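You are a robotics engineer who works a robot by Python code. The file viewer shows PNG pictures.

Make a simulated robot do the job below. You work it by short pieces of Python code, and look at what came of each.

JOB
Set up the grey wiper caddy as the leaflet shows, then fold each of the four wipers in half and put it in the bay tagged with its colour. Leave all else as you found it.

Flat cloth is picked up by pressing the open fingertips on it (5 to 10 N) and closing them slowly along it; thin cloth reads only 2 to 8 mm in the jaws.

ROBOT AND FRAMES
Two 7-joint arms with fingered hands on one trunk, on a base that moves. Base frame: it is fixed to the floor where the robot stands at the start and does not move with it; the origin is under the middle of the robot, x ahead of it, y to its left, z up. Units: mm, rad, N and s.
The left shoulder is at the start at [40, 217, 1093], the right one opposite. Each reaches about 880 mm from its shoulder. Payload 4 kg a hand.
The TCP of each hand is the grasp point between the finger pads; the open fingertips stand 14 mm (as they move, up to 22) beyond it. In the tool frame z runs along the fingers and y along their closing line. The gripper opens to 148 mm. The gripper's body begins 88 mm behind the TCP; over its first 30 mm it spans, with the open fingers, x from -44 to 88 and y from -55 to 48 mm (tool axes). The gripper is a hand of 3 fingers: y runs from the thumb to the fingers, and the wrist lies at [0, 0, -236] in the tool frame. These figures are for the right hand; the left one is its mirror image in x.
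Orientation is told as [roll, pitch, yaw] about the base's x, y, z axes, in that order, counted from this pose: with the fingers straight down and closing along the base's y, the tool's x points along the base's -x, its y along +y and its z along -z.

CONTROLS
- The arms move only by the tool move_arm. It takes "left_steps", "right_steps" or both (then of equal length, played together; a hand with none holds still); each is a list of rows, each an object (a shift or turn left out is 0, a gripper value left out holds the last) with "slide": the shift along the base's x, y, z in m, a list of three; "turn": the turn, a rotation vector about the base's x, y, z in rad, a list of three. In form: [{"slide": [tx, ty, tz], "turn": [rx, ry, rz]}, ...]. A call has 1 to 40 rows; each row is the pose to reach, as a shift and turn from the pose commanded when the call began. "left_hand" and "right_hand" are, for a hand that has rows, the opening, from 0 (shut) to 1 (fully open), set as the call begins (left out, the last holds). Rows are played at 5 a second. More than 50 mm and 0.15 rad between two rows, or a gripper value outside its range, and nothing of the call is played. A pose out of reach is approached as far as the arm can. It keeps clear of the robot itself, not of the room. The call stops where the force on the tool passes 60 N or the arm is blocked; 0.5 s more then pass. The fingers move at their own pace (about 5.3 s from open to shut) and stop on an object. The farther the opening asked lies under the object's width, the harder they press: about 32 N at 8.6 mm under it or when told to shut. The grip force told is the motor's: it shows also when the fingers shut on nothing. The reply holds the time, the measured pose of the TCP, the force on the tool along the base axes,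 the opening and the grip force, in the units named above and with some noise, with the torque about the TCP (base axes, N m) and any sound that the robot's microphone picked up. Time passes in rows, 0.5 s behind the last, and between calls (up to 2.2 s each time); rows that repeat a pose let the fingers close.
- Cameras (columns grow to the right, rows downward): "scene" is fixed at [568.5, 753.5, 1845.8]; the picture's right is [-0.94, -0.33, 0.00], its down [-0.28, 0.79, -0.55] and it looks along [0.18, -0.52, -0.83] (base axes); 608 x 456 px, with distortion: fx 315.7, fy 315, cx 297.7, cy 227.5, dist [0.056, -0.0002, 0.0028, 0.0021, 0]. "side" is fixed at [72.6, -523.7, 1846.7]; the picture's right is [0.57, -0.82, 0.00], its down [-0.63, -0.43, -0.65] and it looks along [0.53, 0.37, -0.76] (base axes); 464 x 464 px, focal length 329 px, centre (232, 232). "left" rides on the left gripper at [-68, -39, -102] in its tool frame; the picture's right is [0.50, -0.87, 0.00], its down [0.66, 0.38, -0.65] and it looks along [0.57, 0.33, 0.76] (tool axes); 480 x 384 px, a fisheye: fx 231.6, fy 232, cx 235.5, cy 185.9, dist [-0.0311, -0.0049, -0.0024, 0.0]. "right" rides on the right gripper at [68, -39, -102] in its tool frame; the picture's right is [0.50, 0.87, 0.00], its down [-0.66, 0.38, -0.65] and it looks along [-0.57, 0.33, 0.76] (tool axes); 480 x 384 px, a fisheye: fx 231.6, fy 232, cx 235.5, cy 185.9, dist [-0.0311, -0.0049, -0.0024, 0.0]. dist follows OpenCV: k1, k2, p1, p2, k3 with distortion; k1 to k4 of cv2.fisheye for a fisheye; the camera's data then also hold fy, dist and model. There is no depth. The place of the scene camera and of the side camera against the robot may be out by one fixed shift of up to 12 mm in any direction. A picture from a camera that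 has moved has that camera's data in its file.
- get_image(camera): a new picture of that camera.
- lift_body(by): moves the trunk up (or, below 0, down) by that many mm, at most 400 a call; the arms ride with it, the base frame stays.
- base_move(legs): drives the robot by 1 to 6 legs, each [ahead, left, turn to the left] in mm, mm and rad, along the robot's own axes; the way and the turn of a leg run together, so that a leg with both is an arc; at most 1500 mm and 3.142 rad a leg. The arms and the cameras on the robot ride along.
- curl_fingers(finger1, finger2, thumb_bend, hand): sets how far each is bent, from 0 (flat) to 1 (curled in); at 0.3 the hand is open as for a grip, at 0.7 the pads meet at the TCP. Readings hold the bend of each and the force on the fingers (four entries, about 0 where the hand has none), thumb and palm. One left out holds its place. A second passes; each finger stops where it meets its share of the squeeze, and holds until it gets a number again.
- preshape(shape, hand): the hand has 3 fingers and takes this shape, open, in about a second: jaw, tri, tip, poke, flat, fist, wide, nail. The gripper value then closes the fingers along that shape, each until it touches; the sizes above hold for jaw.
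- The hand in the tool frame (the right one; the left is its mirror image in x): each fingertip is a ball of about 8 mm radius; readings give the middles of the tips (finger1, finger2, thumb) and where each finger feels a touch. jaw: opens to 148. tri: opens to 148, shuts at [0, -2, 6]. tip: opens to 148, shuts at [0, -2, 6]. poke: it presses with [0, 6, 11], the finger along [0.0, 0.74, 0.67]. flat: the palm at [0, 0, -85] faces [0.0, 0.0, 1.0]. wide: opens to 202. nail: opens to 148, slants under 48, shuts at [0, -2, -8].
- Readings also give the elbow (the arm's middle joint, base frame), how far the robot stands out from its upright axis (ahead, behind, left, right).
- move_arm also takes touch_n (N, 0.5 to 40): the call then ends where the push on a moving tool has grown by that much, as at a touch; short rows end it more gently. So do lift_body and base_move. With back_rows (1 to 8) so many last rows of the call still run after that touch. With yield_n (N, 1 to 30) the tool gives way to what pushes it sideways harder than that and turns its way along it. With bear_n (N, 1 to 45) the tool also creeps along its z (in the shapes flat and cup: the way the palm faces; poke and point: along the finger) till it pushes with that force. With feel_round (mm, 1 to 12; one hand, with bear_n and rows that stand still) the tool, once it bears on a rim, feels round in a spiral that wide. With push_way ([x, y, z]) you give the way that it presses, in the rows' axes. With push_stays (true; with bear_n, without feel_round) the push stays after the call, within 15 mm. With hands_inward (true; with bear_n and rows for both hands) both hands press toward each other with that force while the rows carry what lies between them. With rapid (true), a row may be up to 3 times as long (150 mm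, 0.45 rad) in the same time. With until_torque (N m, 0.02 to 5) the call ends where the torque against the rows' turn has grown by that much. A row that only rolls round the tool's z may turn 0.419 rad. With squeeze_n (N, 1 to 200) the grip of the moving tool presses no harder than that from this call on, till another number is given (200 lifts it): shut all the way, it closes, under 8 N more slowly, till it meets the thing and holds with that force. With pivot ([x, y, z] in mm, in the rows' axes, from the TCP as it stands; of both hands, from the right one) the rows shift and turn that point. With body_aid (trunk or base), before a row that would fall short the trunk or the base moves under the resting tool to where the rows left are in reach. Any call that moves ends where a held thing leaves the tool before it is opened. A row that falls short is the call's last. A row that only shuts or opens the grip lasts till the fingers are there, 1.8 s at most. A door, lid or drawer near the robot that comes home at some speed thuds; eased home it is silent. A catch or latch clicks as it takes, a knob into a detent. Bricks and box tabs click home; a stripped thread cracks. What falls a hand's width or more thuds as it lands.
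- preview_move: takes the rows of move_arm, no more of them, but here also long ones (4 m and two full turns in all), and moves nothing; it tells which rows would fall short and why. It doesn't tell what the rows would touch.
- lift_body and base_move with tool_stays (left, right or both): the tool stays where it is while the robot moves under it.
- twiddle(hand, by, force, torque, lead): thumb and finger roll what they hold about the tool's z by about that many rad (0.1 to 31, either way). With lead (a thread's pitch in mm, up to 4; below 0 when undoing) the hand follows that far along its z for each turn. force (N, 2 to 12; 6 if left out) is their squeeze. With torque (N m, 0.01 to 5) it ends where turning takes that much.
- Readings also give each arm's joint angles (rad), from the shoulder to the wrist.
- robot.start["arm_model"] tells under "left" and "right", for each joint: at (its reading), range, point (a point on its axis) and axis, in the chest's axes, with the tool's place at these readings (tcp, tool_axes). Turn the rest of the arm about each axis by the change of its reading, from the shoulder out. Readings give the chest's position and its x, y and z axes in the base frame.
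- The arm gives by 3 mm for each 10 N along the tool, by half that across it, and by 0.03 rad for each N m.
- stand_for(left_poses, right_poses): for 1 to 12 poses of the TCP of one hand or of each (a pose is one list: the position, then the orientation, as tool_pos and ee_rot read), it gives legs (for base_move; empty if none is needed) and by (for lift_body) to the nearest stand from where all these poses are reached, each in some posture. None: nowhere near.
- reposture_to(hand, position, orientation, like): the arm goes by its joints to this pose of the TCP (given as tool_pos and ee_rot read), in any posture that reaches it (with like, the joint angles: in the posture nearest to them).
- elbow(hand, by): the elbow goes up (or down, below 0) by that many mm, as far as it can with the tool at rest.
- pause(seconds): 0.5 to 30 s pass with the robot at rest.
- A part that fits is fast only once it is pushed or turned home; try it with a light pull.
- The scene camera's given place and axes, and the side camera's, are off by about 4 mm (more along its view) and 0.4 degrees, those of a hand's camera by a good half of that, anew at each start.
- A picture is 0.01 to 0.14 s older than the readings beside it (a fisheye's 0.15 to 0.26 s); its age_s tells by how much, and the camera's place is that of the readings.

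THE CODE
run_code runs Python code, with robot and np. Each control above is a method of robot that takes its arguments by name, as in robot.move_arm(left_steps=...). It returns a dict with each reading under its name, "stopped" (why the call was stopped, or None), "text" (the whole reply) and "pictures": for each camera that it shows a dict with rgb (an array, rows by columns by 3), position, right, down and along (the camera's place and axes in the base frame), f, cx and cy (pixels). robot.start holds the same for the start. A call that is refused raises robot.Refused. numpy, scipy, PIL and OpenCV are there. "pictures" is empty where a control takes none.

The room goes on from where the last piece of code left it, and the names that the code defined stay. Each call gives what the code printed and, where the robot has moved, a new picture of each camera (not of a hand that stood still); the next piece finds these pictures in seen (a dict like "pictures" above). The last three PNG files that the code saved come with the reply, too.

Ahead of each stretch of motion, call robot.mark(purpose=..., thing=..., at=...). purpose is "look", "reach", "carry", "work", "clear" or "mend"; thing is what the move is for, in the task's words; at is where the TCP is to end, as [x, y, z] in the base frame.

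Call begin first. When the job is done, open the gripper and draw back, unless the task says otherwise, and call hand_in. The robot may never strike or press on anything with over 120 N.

Request:
begin()

```text
The code runs in /workdir/runs/start0.
clock: 0.0
left_tool_pos: [448.7, 57.3, 1023.0]
left_ee_rot: [0.002, 0.002, 0.002]
left_contact_force: [0.0, 0.0, 0.0]
left_wrist_torque: [0.0, 0.0, 0.0]
left_finger_gap: 148.0
left_finger_force: 0.1
left_shape: jaw
left_bend: [0.3, 0.3, 0.3]
left_finger forces: [0.0, 0.0, 0.2, 0.0, 0.1, 0.0]
left_fingertips: [[-70.8, 40.5, 5.8], [70.2, 41.2, 6.0], [0.7, -81.6, 5.9]]
left_joint angles: [1.984, 0.38, -1.599, 1.742, -1.831, 1.993, -0.859]
left_elbow: [361.0, 324.0, 1234.0]
right_tool_pos: [210.7, -569.3, 992.4]
right_ee_rot: [0.002, 0.0, -0.002]
right_contact_force: [0.0, 0.0, 0.0]
right_wrist_torque: [0.0, 0.0, 0.0]
right_finger_gap: 148.0
right_finger_force: 0.1
right_shape: jaw
right_bend: [0.3, 0.3, 0.3]
right_finger forces: [0.0, 0.1, 0.0, 0.1, 0.0, 0.0]
right_fingertips: [[71.0, 41.1, 6.0], [-70.3, 40.9, 5.5], [-0.1, -82.0, 5.5]]
right_joint angles: [1.738, 0.312, 1.201, 1.97, 0.483, 2.258, -1.585]
right_elbow: [372.0, -355.0, 1161.0]
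trunk travel left (down, up): [-263.0, 242.0]
robot x, y, heading: [1.1, 3.5, -0.002]
stands out: [540.0, 280.0, 380.0, 660.0]
chest position: [4.7, -1.3, 1092.5]
chest axes: [[1.0, 0.0, -0.0043], [0.0, 1.0, 0.0012], [0.0043, -0.0012, 1.0]]
at 0 s; pictures: scene, right, left, side
```

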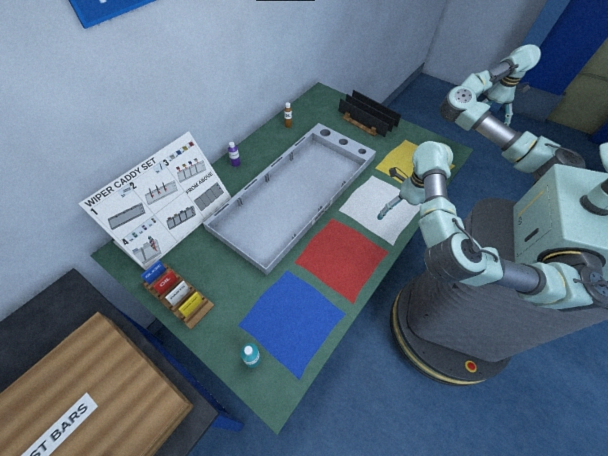

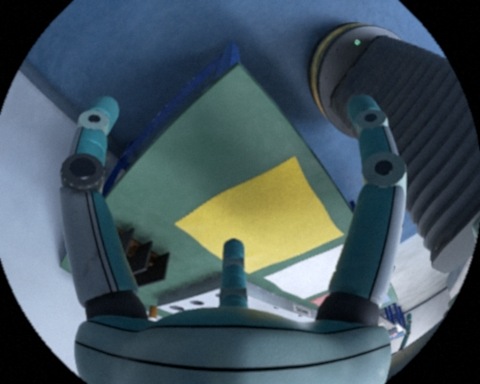

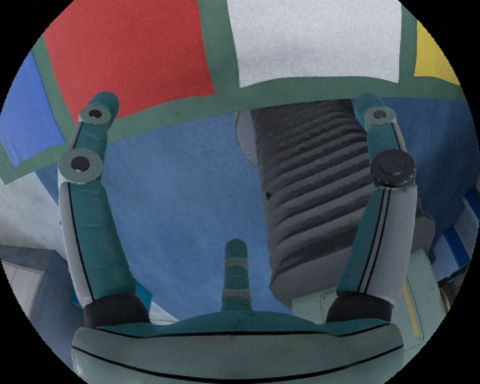

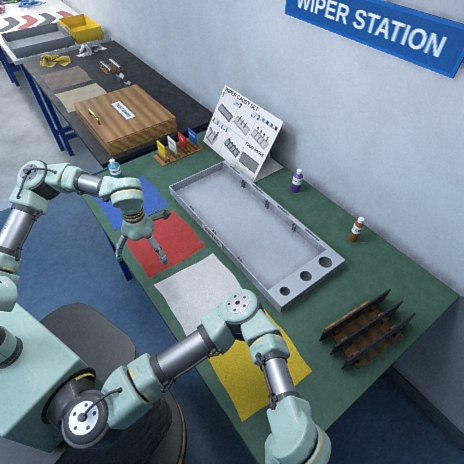

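```python
from PIL import Image
import cv2, os
print(os.getcwd())
print(robot.start.keys())
for k,v in robot.start['pictures'].items():
    print(k,{a:b for a,b in v.items() if a!='rgb'})
def crop(img,box,s,name):
    im=Image.fromarray(img).crop(box)
    im=im.resize((im.width*s,im.height*s),Image.LANCZOS); im.save(name)
P=robot.start['pictures']
crop(P['scene']['rgb'],(70,120,250,340),5,'a.png')
crop(P['side']['rgb'],(140,70,310,200),6,'b.png')
crop(P['side']['rgb'],(150,150,430,400),4,'c.png')
print(robot.start['arm_model'])
```

```text
/workdir/runs/start0
dict_keys(['stopped', 'text', 'clock', 'left_tool_pos', 'left_ee_rot', 'left_contact_force', 'left_wrist_torque', 'left_finger_gap', 'left_finger_force', 'left_shape', 'left_bend', 'left_finger forces', 'left_fingertips', 'left_joint angles', 'left_elbow', 'right_tool_pos', 'right_ee_rot', 'right_contact_force', 'right_wrist_torque', 'right_finger_gap', 'right_finger_force', 'right_shape', 'right_bend', 'right_finger forces', 'right_fingertips', 'right_joint angles', 'right_elbow', 'trunk travel left (down, up)', 'robot x, y, heading', 'stands out', 'chest position', 'chest axes', 'pictures', 'arm_model'])
scene {'position': array([ 568.5,  753.5, 1845.8]), 'right': array([-0.9437, -0.3308,  0.    ]), 'down': array([-0.2761,  0.7876, -0.5508]), 'along': array([ 0.1822, -0.5198, -0.8346]), 'f': 315.7, 'cx': 297.7, 'cy': 227.5, 'fy': 315.0, 'dist': array([ 0.056 , -0.0002,  0.0028,  0.0021,  0.    ]), 'model': 'radial', 'age_s': 0.05}
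right {'position': array([ 143.3, -608. , 1093.2]), 'right': array([-0.4983,  0.867 ,  0.001 ]), 'down': array([0.656 , 0.3762, 0.6544]), 'along': array([ 0.567 ,  0.3267, -0.7562]), 'f': 231.6, 'cx': 235.5, 'cy': 185.9, 'fy': 232.0, 'dist': array([-0.0311, -0.0049, -0.0024,  0.    ]), 'model': 'fisheye', 'age_s': 0.212}
left {'position': array([ 516.7,   17.1, 1125.1]), 'right': array([-4.990e-01, -8.666e-01, -2.000e-04]), 'down': array([-0.655 ,  0.377 ,  0.6548]), 'along': array([-0.5675,  0.3269, -0.7557]), 'f': 231.6, 'cx': 235.5, 'cy': 185.9, 'fy': 232.0, 'dist': array([-0.0311, -0.0049, -0.0024,  0.    ]), 'model': 'fisheye', 'age_s': 0.242}
side {'position': array([  72.6, -523.7, 1846.7]), 'right': array([ 0.5664, -0.8241,  0.    ]), 'down': array([-0.6271, -0.4311, -0.6488]), 'along': array([ 0.5346,  0.3675, -0.761 ]), 'f': 329.2, 'cx': 232.0, 'cy': 232.0, 'age_s': 0.103}
{'left': {'at': [1.98496, 0.37978, -1.5989, 1.74254, -1.83137, 1.99334, -0.85888], 'range': [[-1.15192, 2.96706], [-0.40143, 2.56563], [-2.56563, 2.56563], [0.03491, 2.51327], [-2.86234, 2.86234], [-2.86234, 2.86234], [-3.00197, 3.00197]], 'point': [[35.3, 147.7, 0.8], [35.3, 217.9, 0.7], [128.3, 258.6, 42.0], [355.8, 325.6, 142.2], [400.5, 244.9, 159.3], [438.3, 60.1, 170.6], [438.7, 60.1, 115.6]], 'axis': [[0.0, -1.0, 0.0012], [-0.4063, 0.0011, 0.9137], [-0.8486, -0.3712, -0.3769], [0.3966, 0.0249, -0.9176], [-0.1999, 0.978, -0.0598], [0.5612, 0.6569, 0.5036], [-0.0073, 0.0011, 1.0]], 'slides': [False, False, False, False, False, False, False], 'tcp': [440.0, 59.9, -65.1], 'tool_axes': [[-1.0, -0.0013, -0.0073], [-0.0013, 1.0, -0.0011], [0.0073, -0.0011, -1.0]]}, 'right': {'at': [1.73817, 0.31206, 1.20079, 1.96995, 0.48293, 2.25915, -1.58406], 'range': [[-1.15192, 2.96706], [-0.40143, 2.56563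], [-2.56563, 2.56563], [0.03491, 2.51327], [-2.86234, 2.86234], [-2.86234, 2.86234], [-3.00197, 3.00197]], 'point': [[35.3, -145.1, 1.2], [35.3, -215.2, 1.2], [138.1, -248.8, 19.1], [367.5, -354.0, 70.0], [328.9, -434.9, 97.8], [200.2, -566.7, 139.5], [200.7, -566.7, 84.5]], 'axis': [[0.0, -1.0, 0.0012], [0.1708, -0.0012, -0.9853], [0.9377, -0.3069, 0.1629], [0.0498, -0.3453, -0.9372], [-0.6812, -0.6979, 0.2209], [-0.0088, -0.8662, -0.4996], [0.0085, -0.0007, -1.0]], 'slides': [False, False, False, False, False, False, False], 'tcp': [202.2, -566.9, -96.2], 'tool_axes': [[-1.0, 0.0018, -0.0085], [0.0018, 1.0, -0.0007], [0.0085, -0.0007, -1.0]]}}
at 0 s; pictures: a.png, b.png, c.png
```

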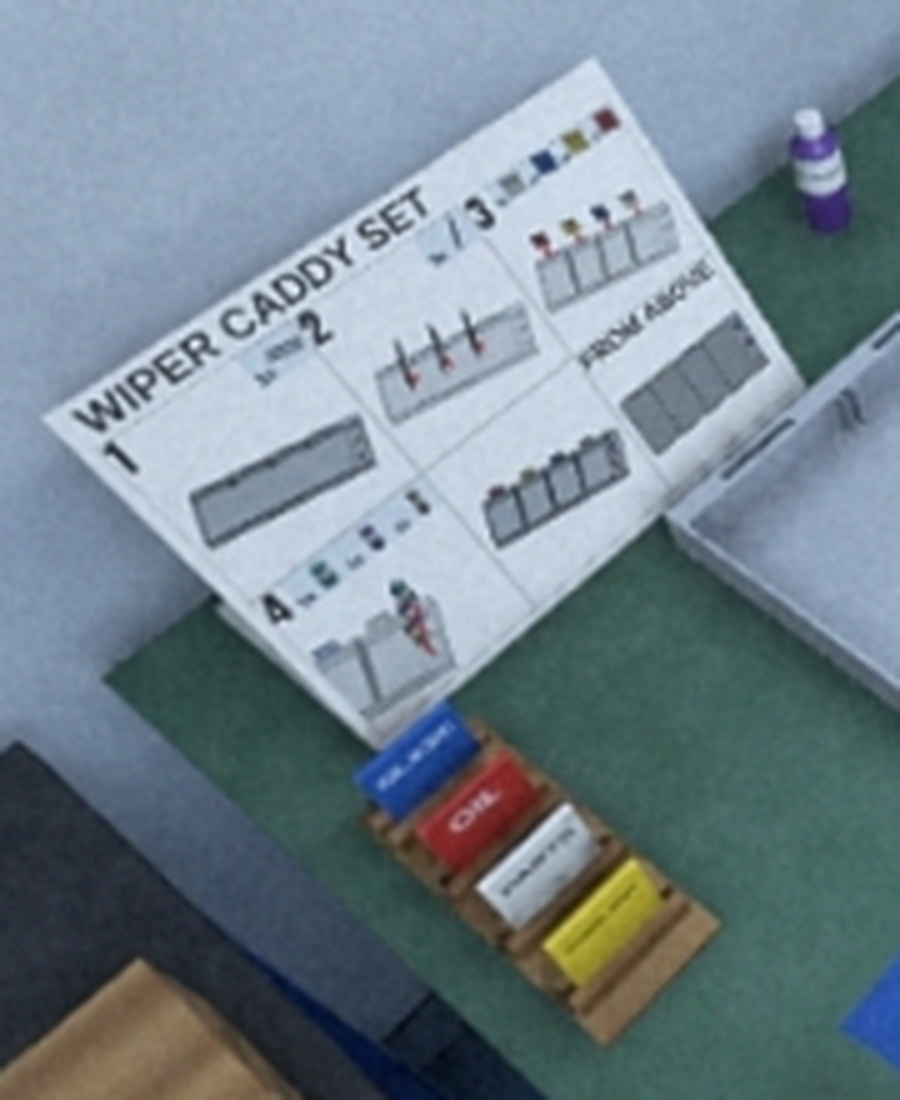

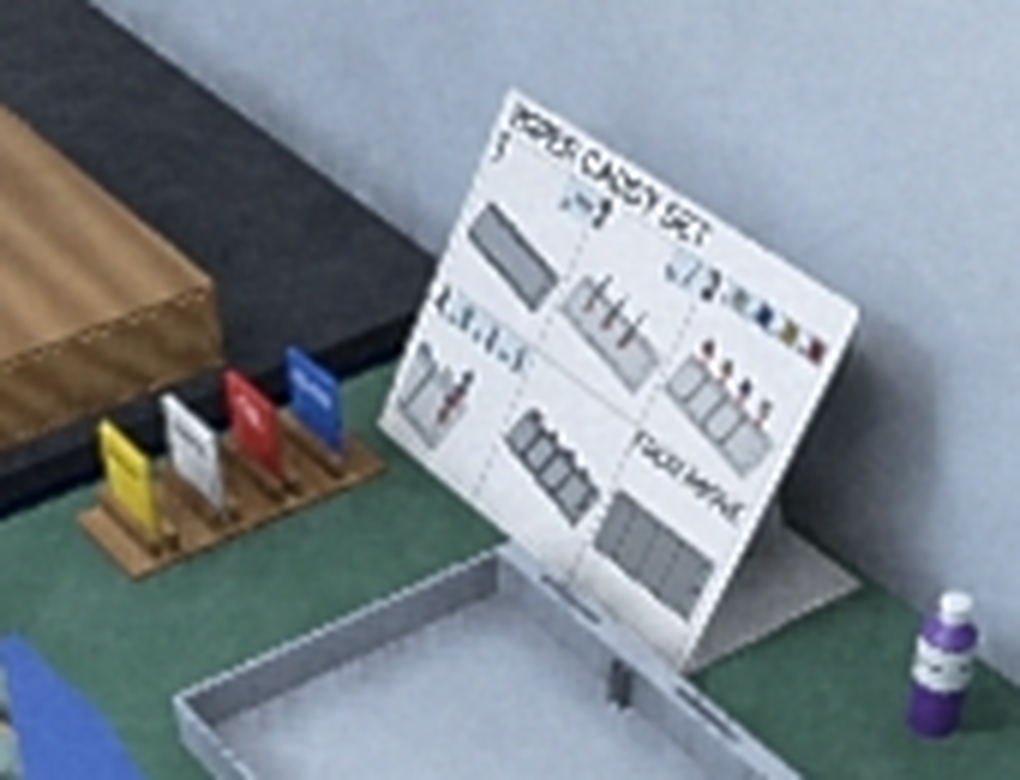

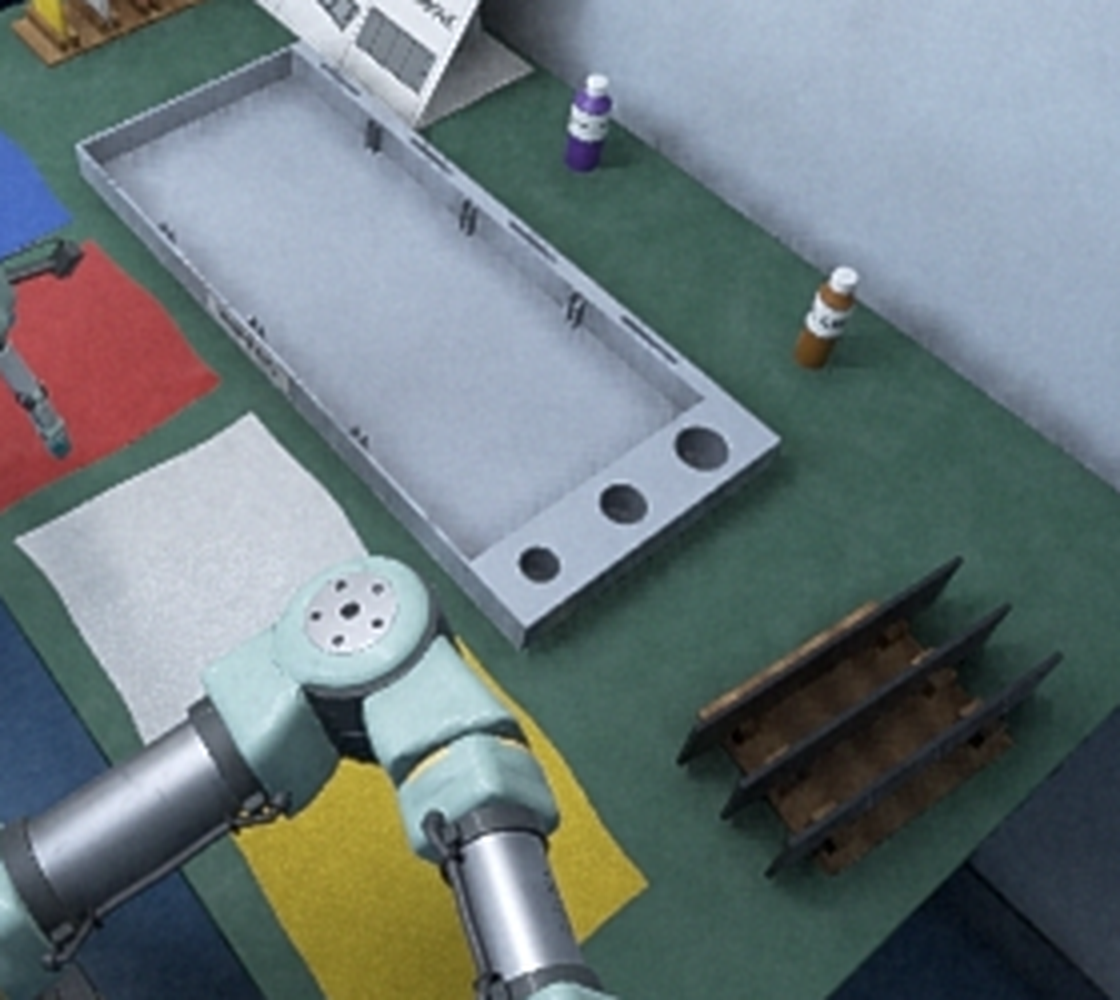

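```python
def avg(cam,n=12):
    ims=[]
    for i in range(n):
        r=robot.get_image(camera=cam)
        p=r['pictures'][cam] if 'pictures' in r else r
        ims.append(p['rgb'].astype(float))
    q=dict(p); q['rgb']=np.mean(ims,0).round().astype(np.uint8); q['fl']=np.mean(ims,0)
    return q
S0=avg('scene',16); D0=avg('side',16)
def proj(c,X):
    X=np.atleast_2d(np.array(X,float))-np.array(c['position'])
    x=X@np.array(c['right']);y=X@np.array(c['down']);z=X@np.array(c['along'])
    fx=c['f'];fy=c.get('fy',fx)
    m=c.get('model')
    if m=='fisheye':
        r=np.hypot(x,y);th=np.arctan2(r,z);k=c['dist']
        td=th*(1+k[0]*th**2+k[1]*th**4+k[2]*th**6+k[3]*th**8)
        u=td*x/np.maximum(r,1e-9);v=td*y/np.maximum(r,1e-9)
    else:
        u=x/z;v=y/z
        if m=='radial':
            k1,k2,p1,p2,k3=c['dist'];r2=u*u+v*v;g=1+k1*r2+k2*r2**2+k3*r2**3
            u,v=u*g+2*p1*u*v+p2*(r2+2*u*u),v*g+p1*(r2+2*v*v)+2*p2*u*v
    return np.c_[fx*u+c['cx'],fy*v+c['cy']]
def ray(c,uv):
    fx=c['f'];fy=c.get('fy',fx);m=c.get('model')
    a=(uv[0]-c['cx'])/fx;b=(uv[1]-c['cy'])/fy
    if m=='fisheye':
        td=np.hypot(a,b);th=td;k=c['dist']
        for i in range(30): th=td/(1+k[0]*th**2+k[1]*th**4+k[2]*th**6+k[3]*th**8)
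        d=np.array([np.sin(th)*a/max(td,1e-9),np.sin(th)*b/max(td,1e-9),np.cos(th)])
    else:
        u,v=a,b
        if m=='radial':
            k1,k2,p1,p2,k3=c['dist']
            for i in range(30):
                r2=u*u+v*v;g=1+k1*r2+k2*r2**2+k3*r2**3
                u,v=(a-2*p1*u*v-p2*(r2+2*u*u))/g,(b-p1*(r2+2*v*v)-2*p2*u*v)/g
        d=np.array([u,v,1.]);d/=np.linalg.norm(d)
    return d[0]*np.array(c['right'])+d[1]*np.array(c['down'])+d[2]*np.array(c['along'])
def onz(c,uv,z):
    d=ray(c,uv);p=np.array(c['position']);return p+d*(z-p[2])/d[2]
def tri(*obs):
    A=np.zeros((3,3));b=np.zeros(3)
    for c,uv in obs:
        d=ray(c,uv);M=np.eye(3)-np.outer(d,d);A+=M;b+=M@np.array(c['position'])
    X=np.linalg.solve(A,b)
    return X.round(1),[np.round(proj(c,X)[0]-uv,1) for c,uv in obs]
def zoom(c,box,s,name,pts=None,gamma=1.0,grid=10):
    img=c.get('fl',c['rgb']).astype(np.float32)
    x0,y0,x1,y1=box
    M=np.array([[s,0,-(x0-0.5)*s-0.5],[0,s,-(y0-0.5)*s-0.5]],float)
    out=cv2.warpAffine(img,M,(int((x1-x0)*s),int((y1-y0)*s)),flags=cv2.INTER_CUBIC)
    out=(255*(np.clip(out,0,255)/255)**gamma).astype(np.uint8).copy()
    if grid:
      for x in range(int(np.ceil(x0/grid)*grid),x1,grid):
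        X=int((x-x0+0.5)*s);cv2.line(out,(X,0),(X,8),(255,255,0),1);cv2.putText(out,str(x),(X-12,20),0,0.4,(255,255,0),1)
      for y in range(int(np.ceil(y0/grid)*grid),y1,grid):
        Y=int((y-y0+0.5)*s);cv2.line(out,(0,Y),(8,Y),(255,255,0),1);cv2.putText(out,str(y),(10,Y+4),0,0.4,(255,255,0),1)
    if pts is not None:
        for u,v in proj(c,pts): cv2.circle(out,(int((u-x0+0.5)*s),int((v-y0+0.5)*s)),3,(255,0,255),1)
    Image.fromarray(out).save(name)
zoom(S0,(70,120,240,290),7,'a.png')
zoom(S0,(190,70,420,290),5,'b.png')
zoom(D0,(150,130,430,400),4,'c.png',grid=20)
```

```text
at 0 s; pictures: a.png, b.png, c.png
```

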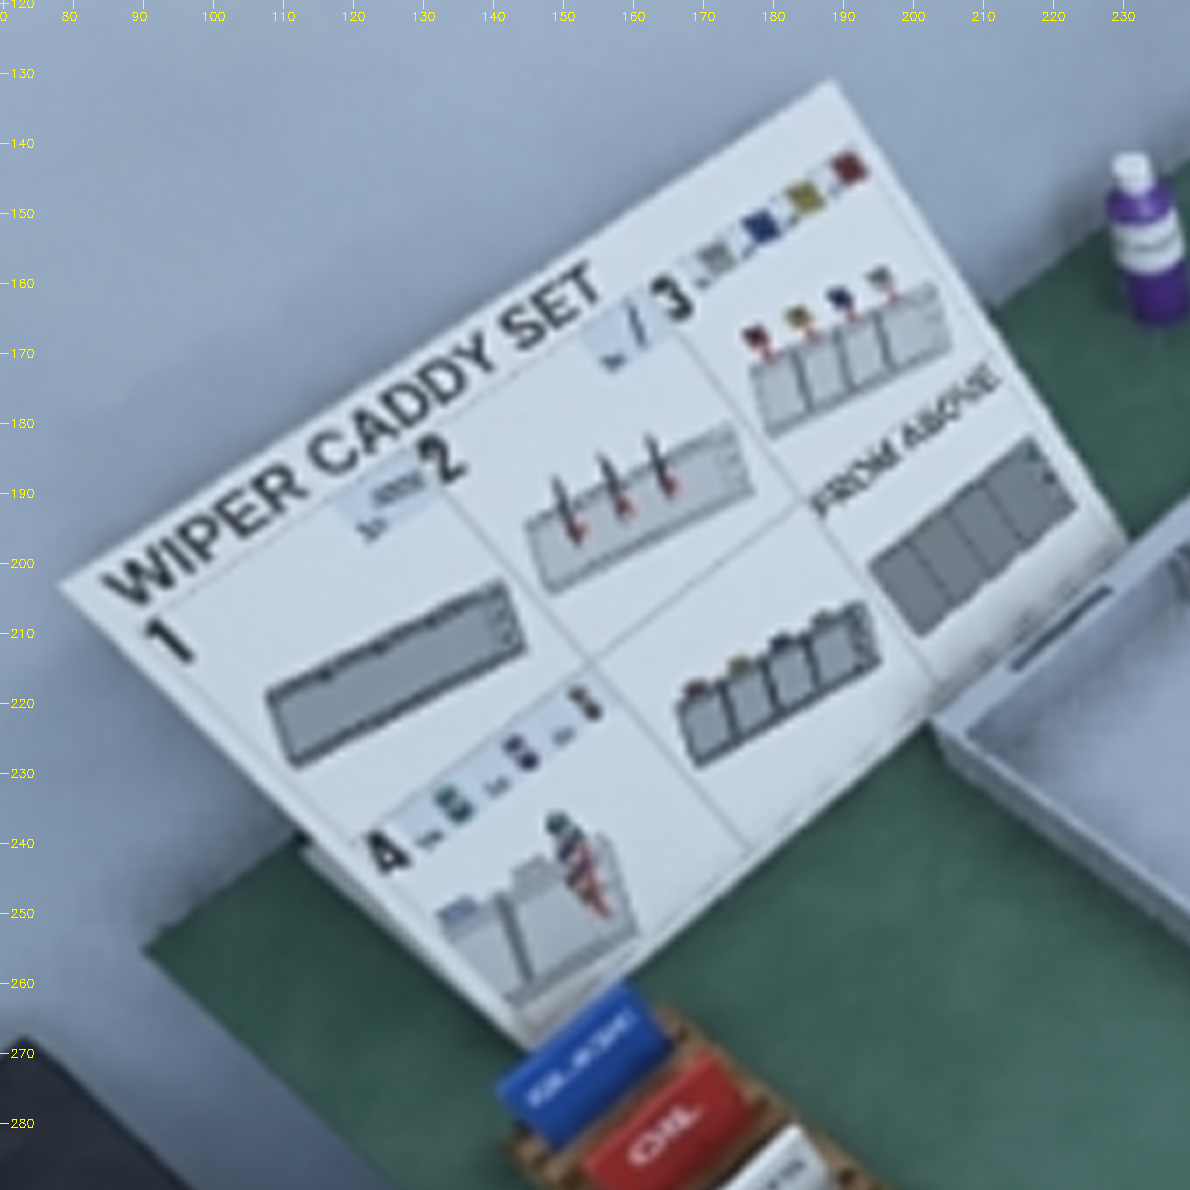

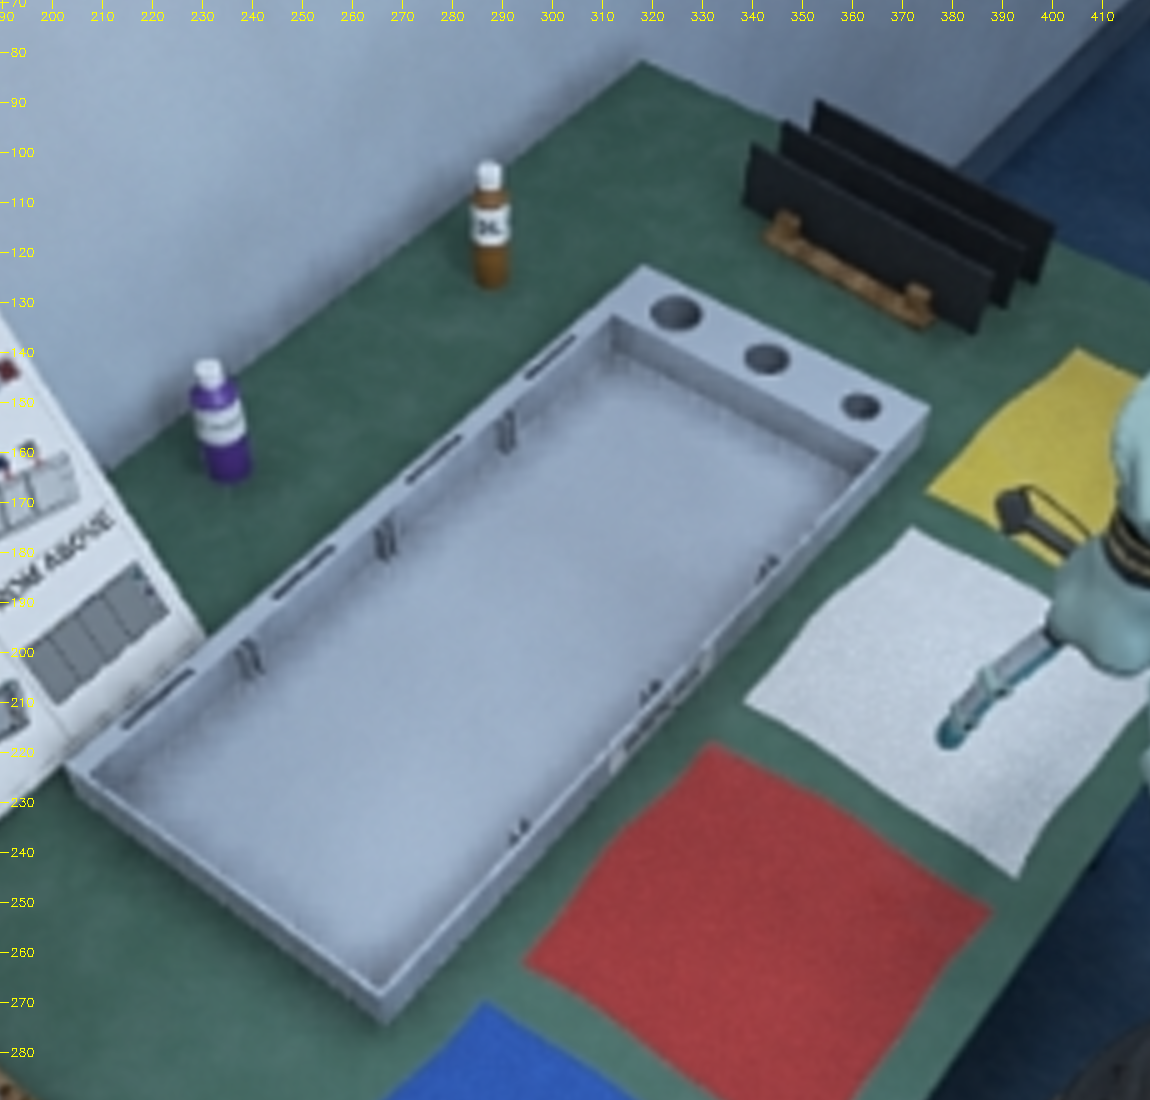

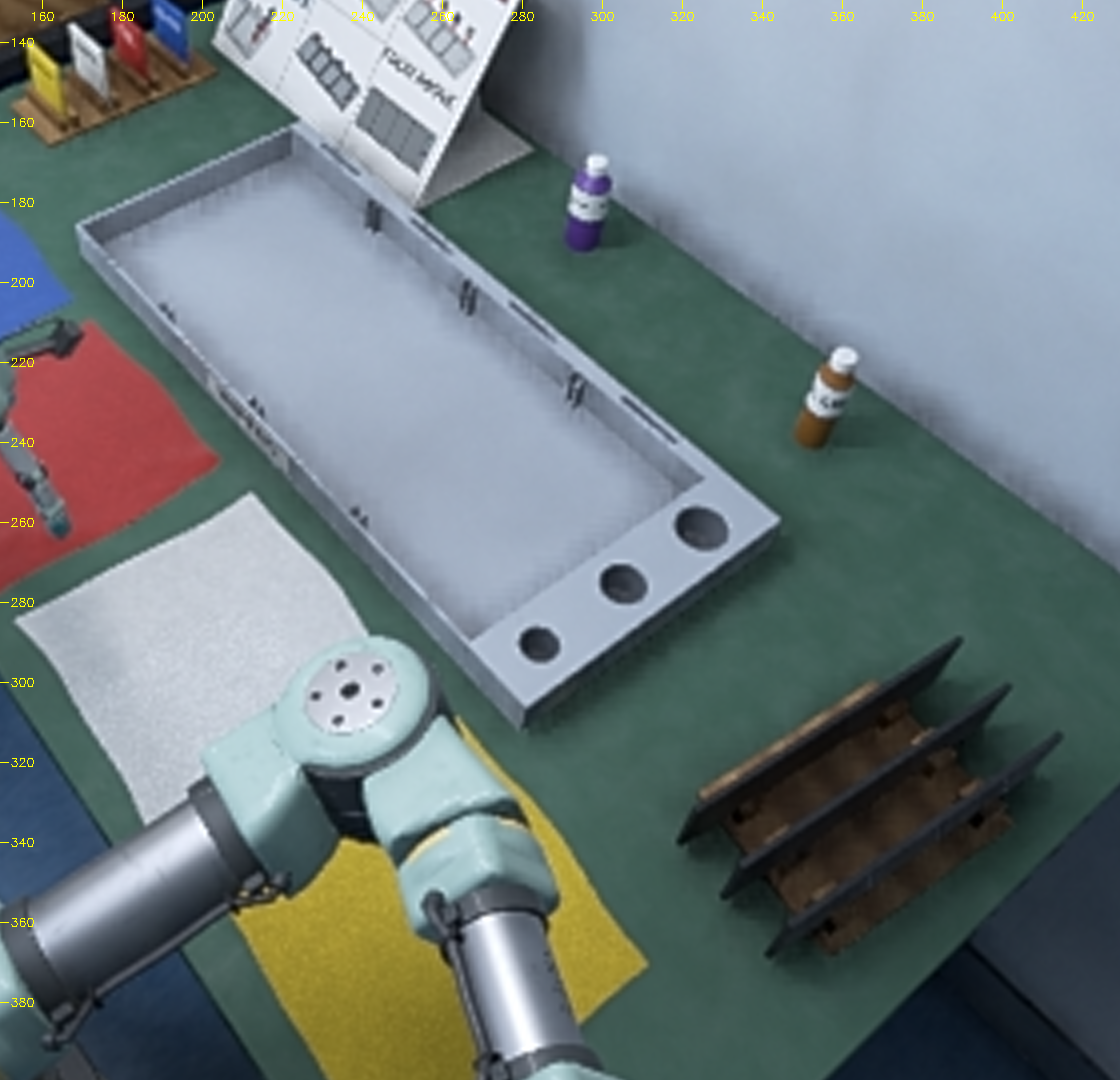

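```python
def Z(box,s): return lambda X,Y:(box[0]+X/s-0.5,box[1]+Y/s-0.5)
s_=Z((190,70),5);d_=Z((150,130),4)
pts={'cBL':((66,765),(298,123)),'cFL':((383,995),(77,227)),'cBR':((643,265),(780,519)),'cFR':((930,408),(524,708)),
'h1':((676,313),(701,528)),'h2':((767,359),(623,583)),'h3':((861,406),(539,644)),
'purple top':((208,367),(598,161)),'brown top':((490,167),(845,355)),
'white BL':((744,702),(251,492)),'white FL':((1018,878),(15,620)),'red BR':((712,741),(220,461)),'red BL':((523,962),(90,320)),'blue BR':((486,1000),(72,300)),
'yellow BR':((1078,348),(648,965)),
'div1 back top':((752,143),(960,637)),'div2 bt':((785,121),(1009,685)),'div3 bt':((818,100),(1059,733)),
'div1 front bot':((976,333),(680,843)),'div2':((1007,307),(724,897)),'div3':((1039,283),(769,956)),
'slot1a':((123,727),(322,143)),'slot1b':((192,671),(360,174)),'slot2a':((274,598),(413,217)),'slot2b':((334,547),(454,250)),'slot3a':((405,483),(511,302)),'slot3b':((461,436),(557,341)),'slot4a':((526,378),(623,396)),'slot4b':((575,337),(677,442)),
}
for k,(a,b) in pts.items(): print(k,*tri((S0,s_(*a)),(D0,d_(*b))))
zoom(S0,(120,240,360,440),5,'a.png')
zoom(D0,(90,110,230,220),8,'b.png')
zoom(D0,(300,270,430,380),9,'c.png',gamma=0.6)
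```

```text
cBL [1122.   241.   863.9] [array([0.9, 0.9]), array([ 0.6, -0.7])]
cFL [828.1 336.7 861.4] [array([0.4, 0.4]), array([ 0.3, -0.3])]
cBR [ 892.1 -462.6  858.8] [array([-0. , -0.1]), array([-0.1,  0.1])]
cFR [ 593.1 -361.7  855.8] [array([0.1, 0.1]), array([ 0.1, -0.1])]
h1 [ 842.2 -407.   858.7] [array([ 0., -0.]), array([-0., -0.])]
h2 [ 746.8 -374.6  858.8] [array([-0.1, -0.1]), array([-0.2,  0.2])]
h3 [ 651.7 -343.   857.8] [array([0., 0.]), array([-0., -0.])]
purple top [1170.1 -122.   935.7] [array([0.1, 0.1]), array([ 0. , -0.1])]
brown top [1038.7 -445.6  940.9] [array([0.1, 0.1]), array([ 0. , -0.1])]
white BL [666.1 -22.4 816.9] [array([0.1, 0. ]), array([ 0., -0.])]
white FL [429.8  68.  815.2] [array([0.1, 0.1]), array([ 0.1, -0. ])]
red BR [679.1  25.  818.6] [array([0.2, 0.1]), array([ 0.1, -0.1])]
red BL [754.  260.6 819.4] [array([0.3, 0.3]), array([ 0.2, -0.2])]
blue BR [767.9 298.1 818.5] [array([0.5, 0.5]), array([ 0.4, -0.3])]
yellow BR [ 480.  -536.9  811.7] [array([0., 0.]), array([-0.,  0.])]
div1 back top [ 835.8 -634.   890.1] [array([-0.1, -0.2]), array([-0.3,  0.2])]
div2 bt [ 814.6 -680.7  888.9] [array([-0.1, -0.2]), array([-0.3,  0.2])]
div3 bt [ 792.7 -725.1  889.4] [array([-0.2, -0.3]), array([-0.5,  0.4])]
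div1 front bot [ 575.6 -516.2  821.3] [array([-0.1, -0.2]), array([-0.3,  0.2])]
div2 [ 555.  -562.6  821.2] [array([-0.2, -0.2]), array([-0.3,  0.3])]
div3 [ 532.7 -608.7  820.3] [array([-0.2, -0.3]), array([-0.5,  0.4])]
slot1a [1101.4  194.1  864.8] [array([0.3, 0.2]), array([ 0.1, -0.2])]
slot1b [1078.5  126.   863.5] [array([-0. , -0.1]), array([-0.1,  0.1])]
slot2a [1049.9   35.9  863. ] [array([-0.1, -0.2]), array([-0.2,  0.1])]
slot2b [1026.5  -30.7  864.5] [array([-0.3, -0.4]), array([-0.3,  0.3])]
slot3a [ 998.1 -120.   860.4] [array([0.1, 0. ]), array([-0., -0.])]
slot3b [ 972.9 -187.6  862.2] [array([-0. , -0.1]), array([-0.1,  0.1])]
slot4a [ 944.4 -276.8  861. ] [array([-0. , -0.1]), array([-0.1,  0.1])]
slot4b [ 921.4 -345.6  859.2] [array([-0.1, -0.2]), array([-0.2,  0.2])]
at 0 s; pictures: a.png, b.png, c.png
```

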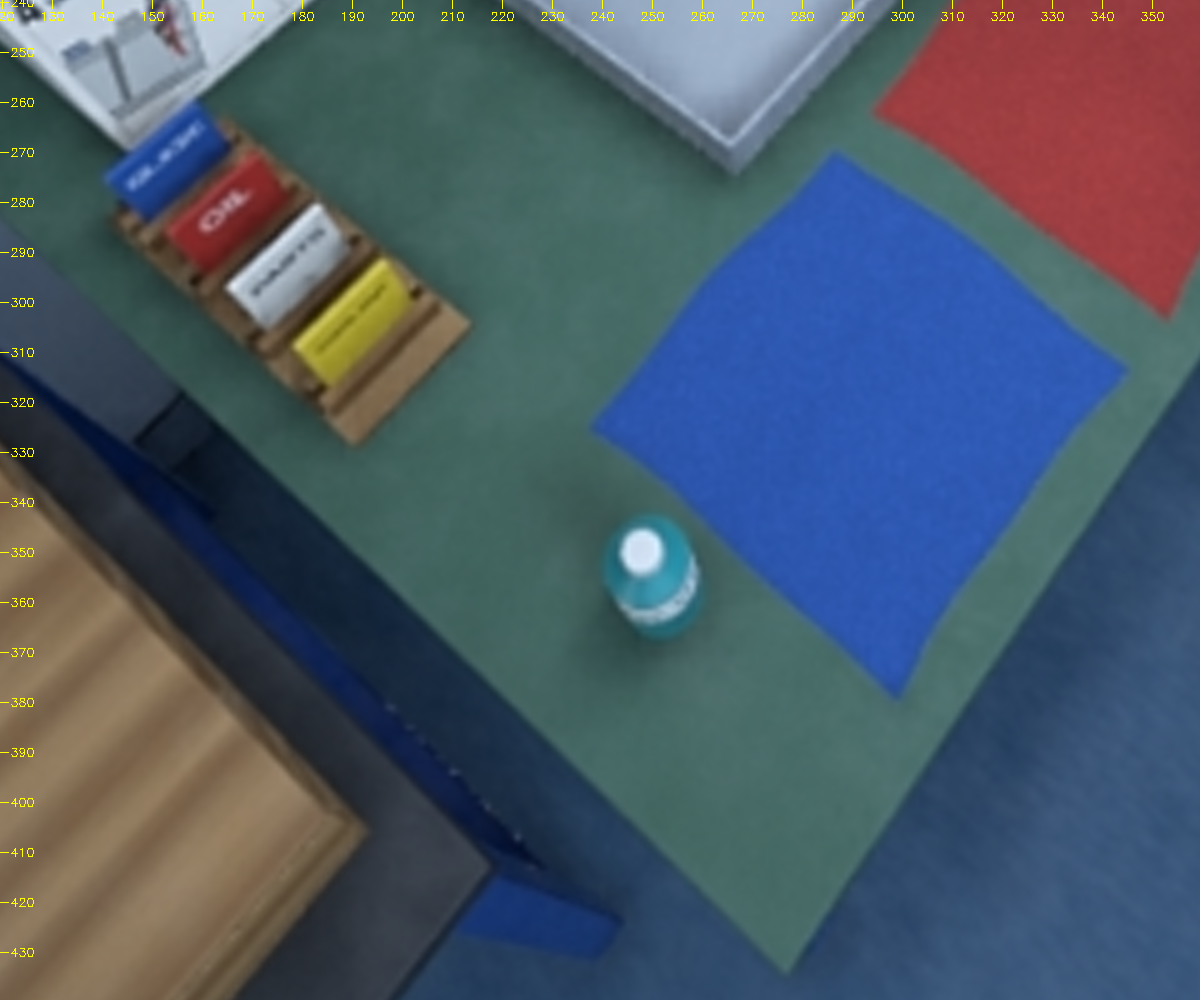

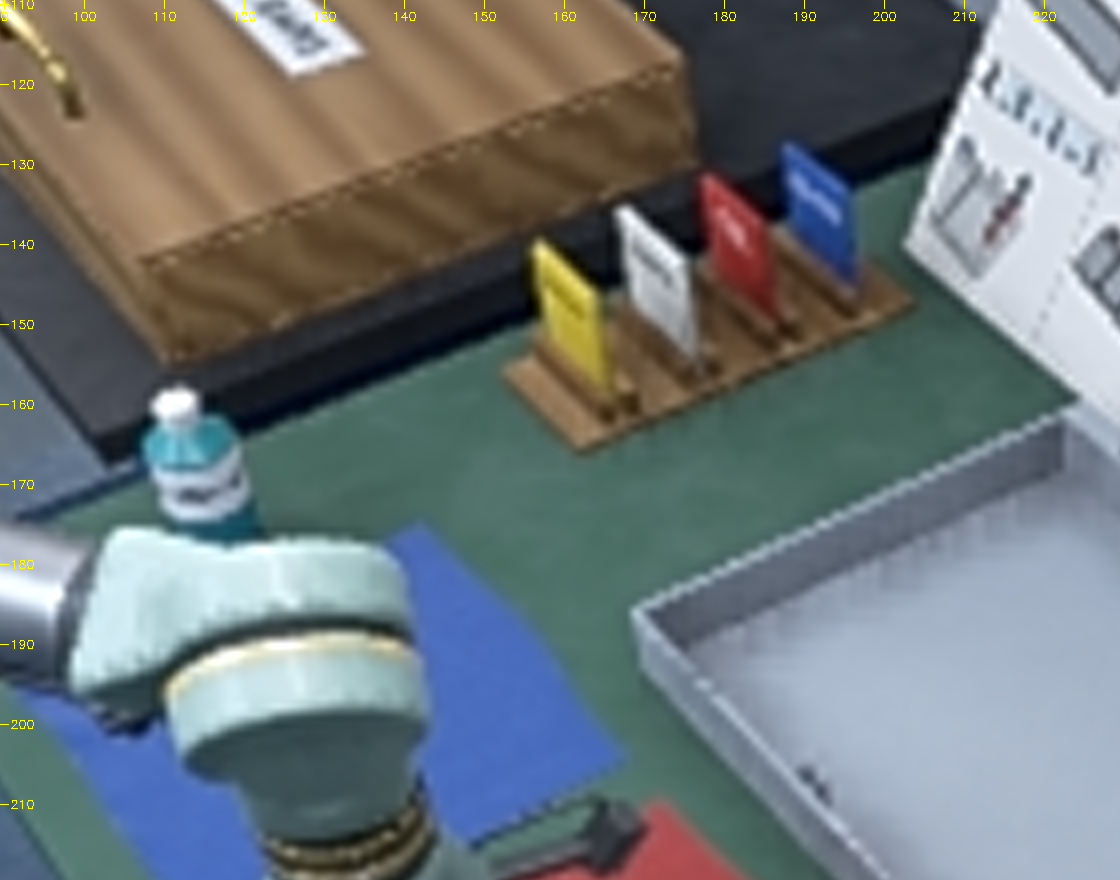

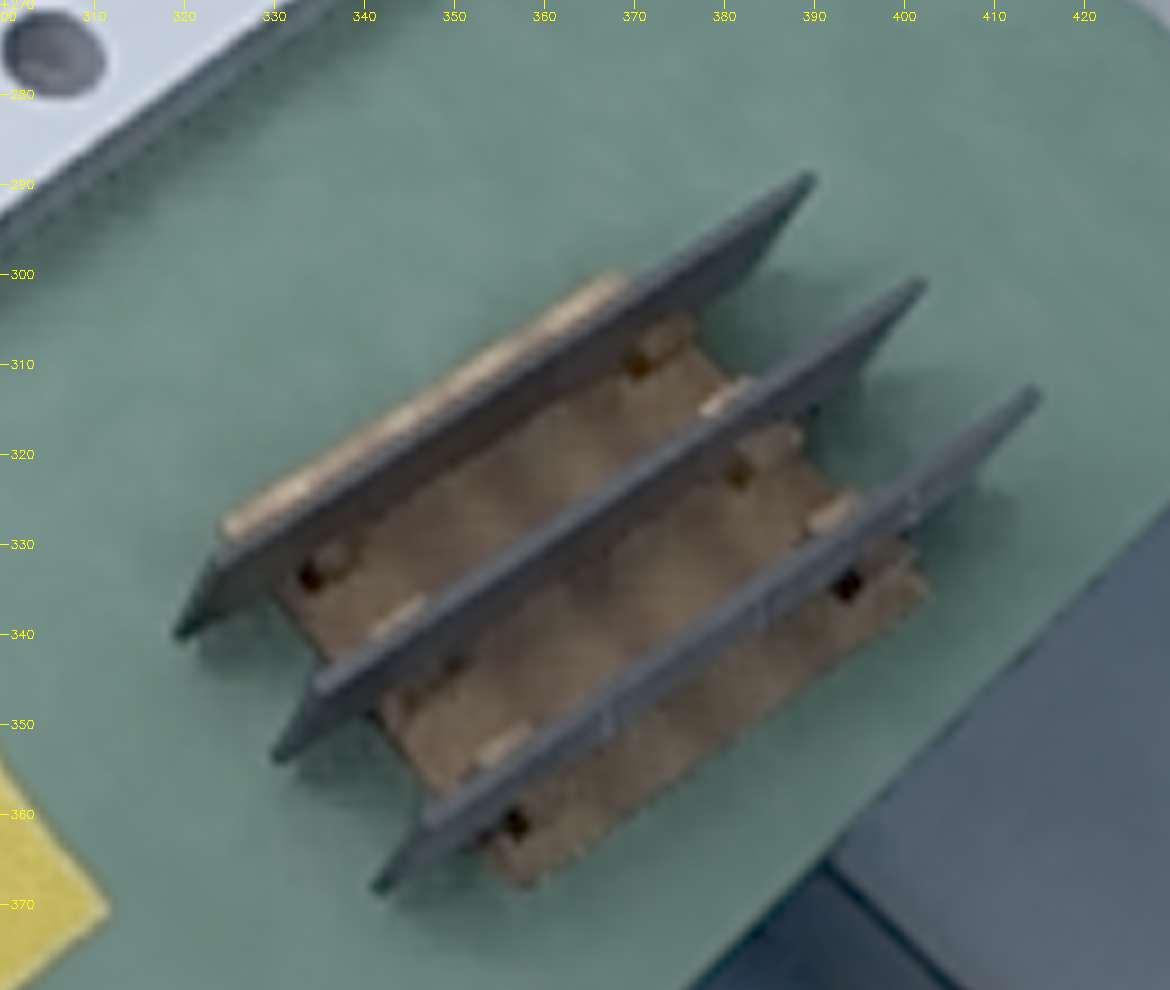

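```python
s2=Z((120,240),5);d2=Z((90,110),8);d3=Z((300,270),9)
pts={'teal top':((641,550),(176,401)),'blueBL':((591,429),(420,522)),'blueBR':((835,151),(627,764)),
'Ytag L':((294,347),(540,242)),'Ytag R':((385,259),(600,295)),
'Wtag L':((228,287),(622,208)),'Wtag R':((318,204),(686,256)),
'Rtag L':((165,232),(706,175)),'Rtag R':((254,151),(770,222)),
'Btag L':((105,180),(788,144)),'Btag R':((196,102),(852,188)),
'rack FL':((355,446),(500,373)),'rack FR':((472,323),(581,453))}
for k,(a,b) in pts.items(): print(k,*tri((S0,s2(*a)),(D0,d2(*b))))
print(onz(S0,s2(787,974),815),onz(S0,s_(930,1098),815),onz(S0,s_(1148,797),815),onz(S0,s_(641,60),812),onz(S0,(90,255),819))
TH=np.radians(-18.4)
U=np.array([np.cos(TH),np.sin(TH),0]);V=np.array([-np.sin(TH),np.cos(TH),0]);W=np.array([0,0,1.])
def B(u,v,z): return u*U+v*V+z*W
def T(p): p=np.array(p,float); return np.array([p@U,p@V,p[2]])
def rect(c,z,ur,vr,s,name=None,gamma=1.0,grid=50,pts=None):
    # top view: u up, v to the left
    us=np.arange(ur[1],ur[0],-1/s);vs=np.arange(vr[1],vr[0],-1/s)
    vv,uu=np.meshgrid(vs,us)
    X=uu.reshape(-1,1)*U+vv.reshape(-1,1)*V+z*W
    px=proj(c,X).astype(np.float32).reshape(len(us),len(vs),2)
    img=c.get('fl',c['rgb']).astype(np.float32)
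    out=cv2.remap(img,px[...,0],px[...,1],cv2.INTER_CUBIC)
    out=(255*(np.clip(out,0,255)/255)**gamma).astype(np.uint8).copy()
    if grid:
        for u in range(int(np.ceil(ur[0]/grid)*grid),int(ur[1]),grid):
            Y=int((ur[1]-u)*s);cv2.line(out,(0,Y),(10,Y),(255,255,0),1);cv2.putText(out,str(u),(12,Y+4),0,0.4,(255,255,0),1)
            for v in range(int(np.ceil(vr[0]/grid)*grid),int(vr[1]),grid):
                cv2.circle(out,(int((vr[1]-v)*s),Y),1,(255,255,0),-1)
        for v in range(int(np.ceil(vr[0]/grid)*grid),int(vr[1]),grid):
            Xp=int((vr[1]-v)*s);cv2.line(out,(Xp,0),(Xp,10),(255,255,0),1);cv2.putText(out,str(v),(Xp-14,22),0,0.4,(255,255,0),1)
    if pts is not None:
        for p in pts: cv2.circle(out,(int((vr[1]-p[1])*s),int((ur[1]-p[0])*s)),3,(255,0,255),1)
    if name: Image.fromarray(out).save(name)
    return out
_=rect(S0,816,(250,1300),(-600,1000),0.9,'a.png',grid=100)
_=rect(D0,816,(250,1300),(-600,1000),0.9,'b.png',grid=100)
```

```text
teal top [763.7 608.3 930.5] [array([0.4, 0.4]), array([ 0.3, -0.2])]
blueBL [848.5 534.2 819.9] [array([0.3, 0.3]), array([ 0.2, -0.2])]
blueBR [768.9 297.5 814.9] [array([0.5, 0.5]), array([ 0.4, -0.4])]
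Ytag L [1012.2  567.2  912.5] [array([0.4, 0.3]), array([ 0.2, -0.2])]
Ytag R [990.6 500.  912. ] [array([ 0., -0.]), array([-0., -0.])]
Wtag L [1067.6  548.3  914.6] [array([0.7, 0.6]), array([ 0.3, -0.4])]
Wtag R [1047.9  481.7  914.1] [array([ 0., -0.]), array([-0., -0.])]
Rtag L [1124.7  529.6  914.3] [array([0.6, 0.5]), array([ 0.3, -0.4])]
Rtag R [1105.3  462.9  914.2] [array([0.1, 0.1]), array([ 0. , -0.1])]
Btag L [1181.9  510.8  913. ] [array([0.4, 0.4]), array([ 0.2, -0.3])]
Btag R [1161.2  443.8  914.4] [array([-0.1, -0.2]), array([-0.1,  0.1])]
rack FL [982.6 593.3 823.4] [array([0.7, 0.7]), array([ 0.4, -0.4])]
rack FR [952.1 497.5 821.8] [array([0.5, 0.5]), array([ 0.3, -0.3])]
[626.95713858 757.51933281 815.        ] [456.87457672 262.94178351 815.        ] [349.21316563 -37.98968727 815.        ] [1013.56195498 -850.9812674   812.        ] [1463.07665739  473.74839512  819.        ]
at 0 s; pictures: a.png, b.png
```

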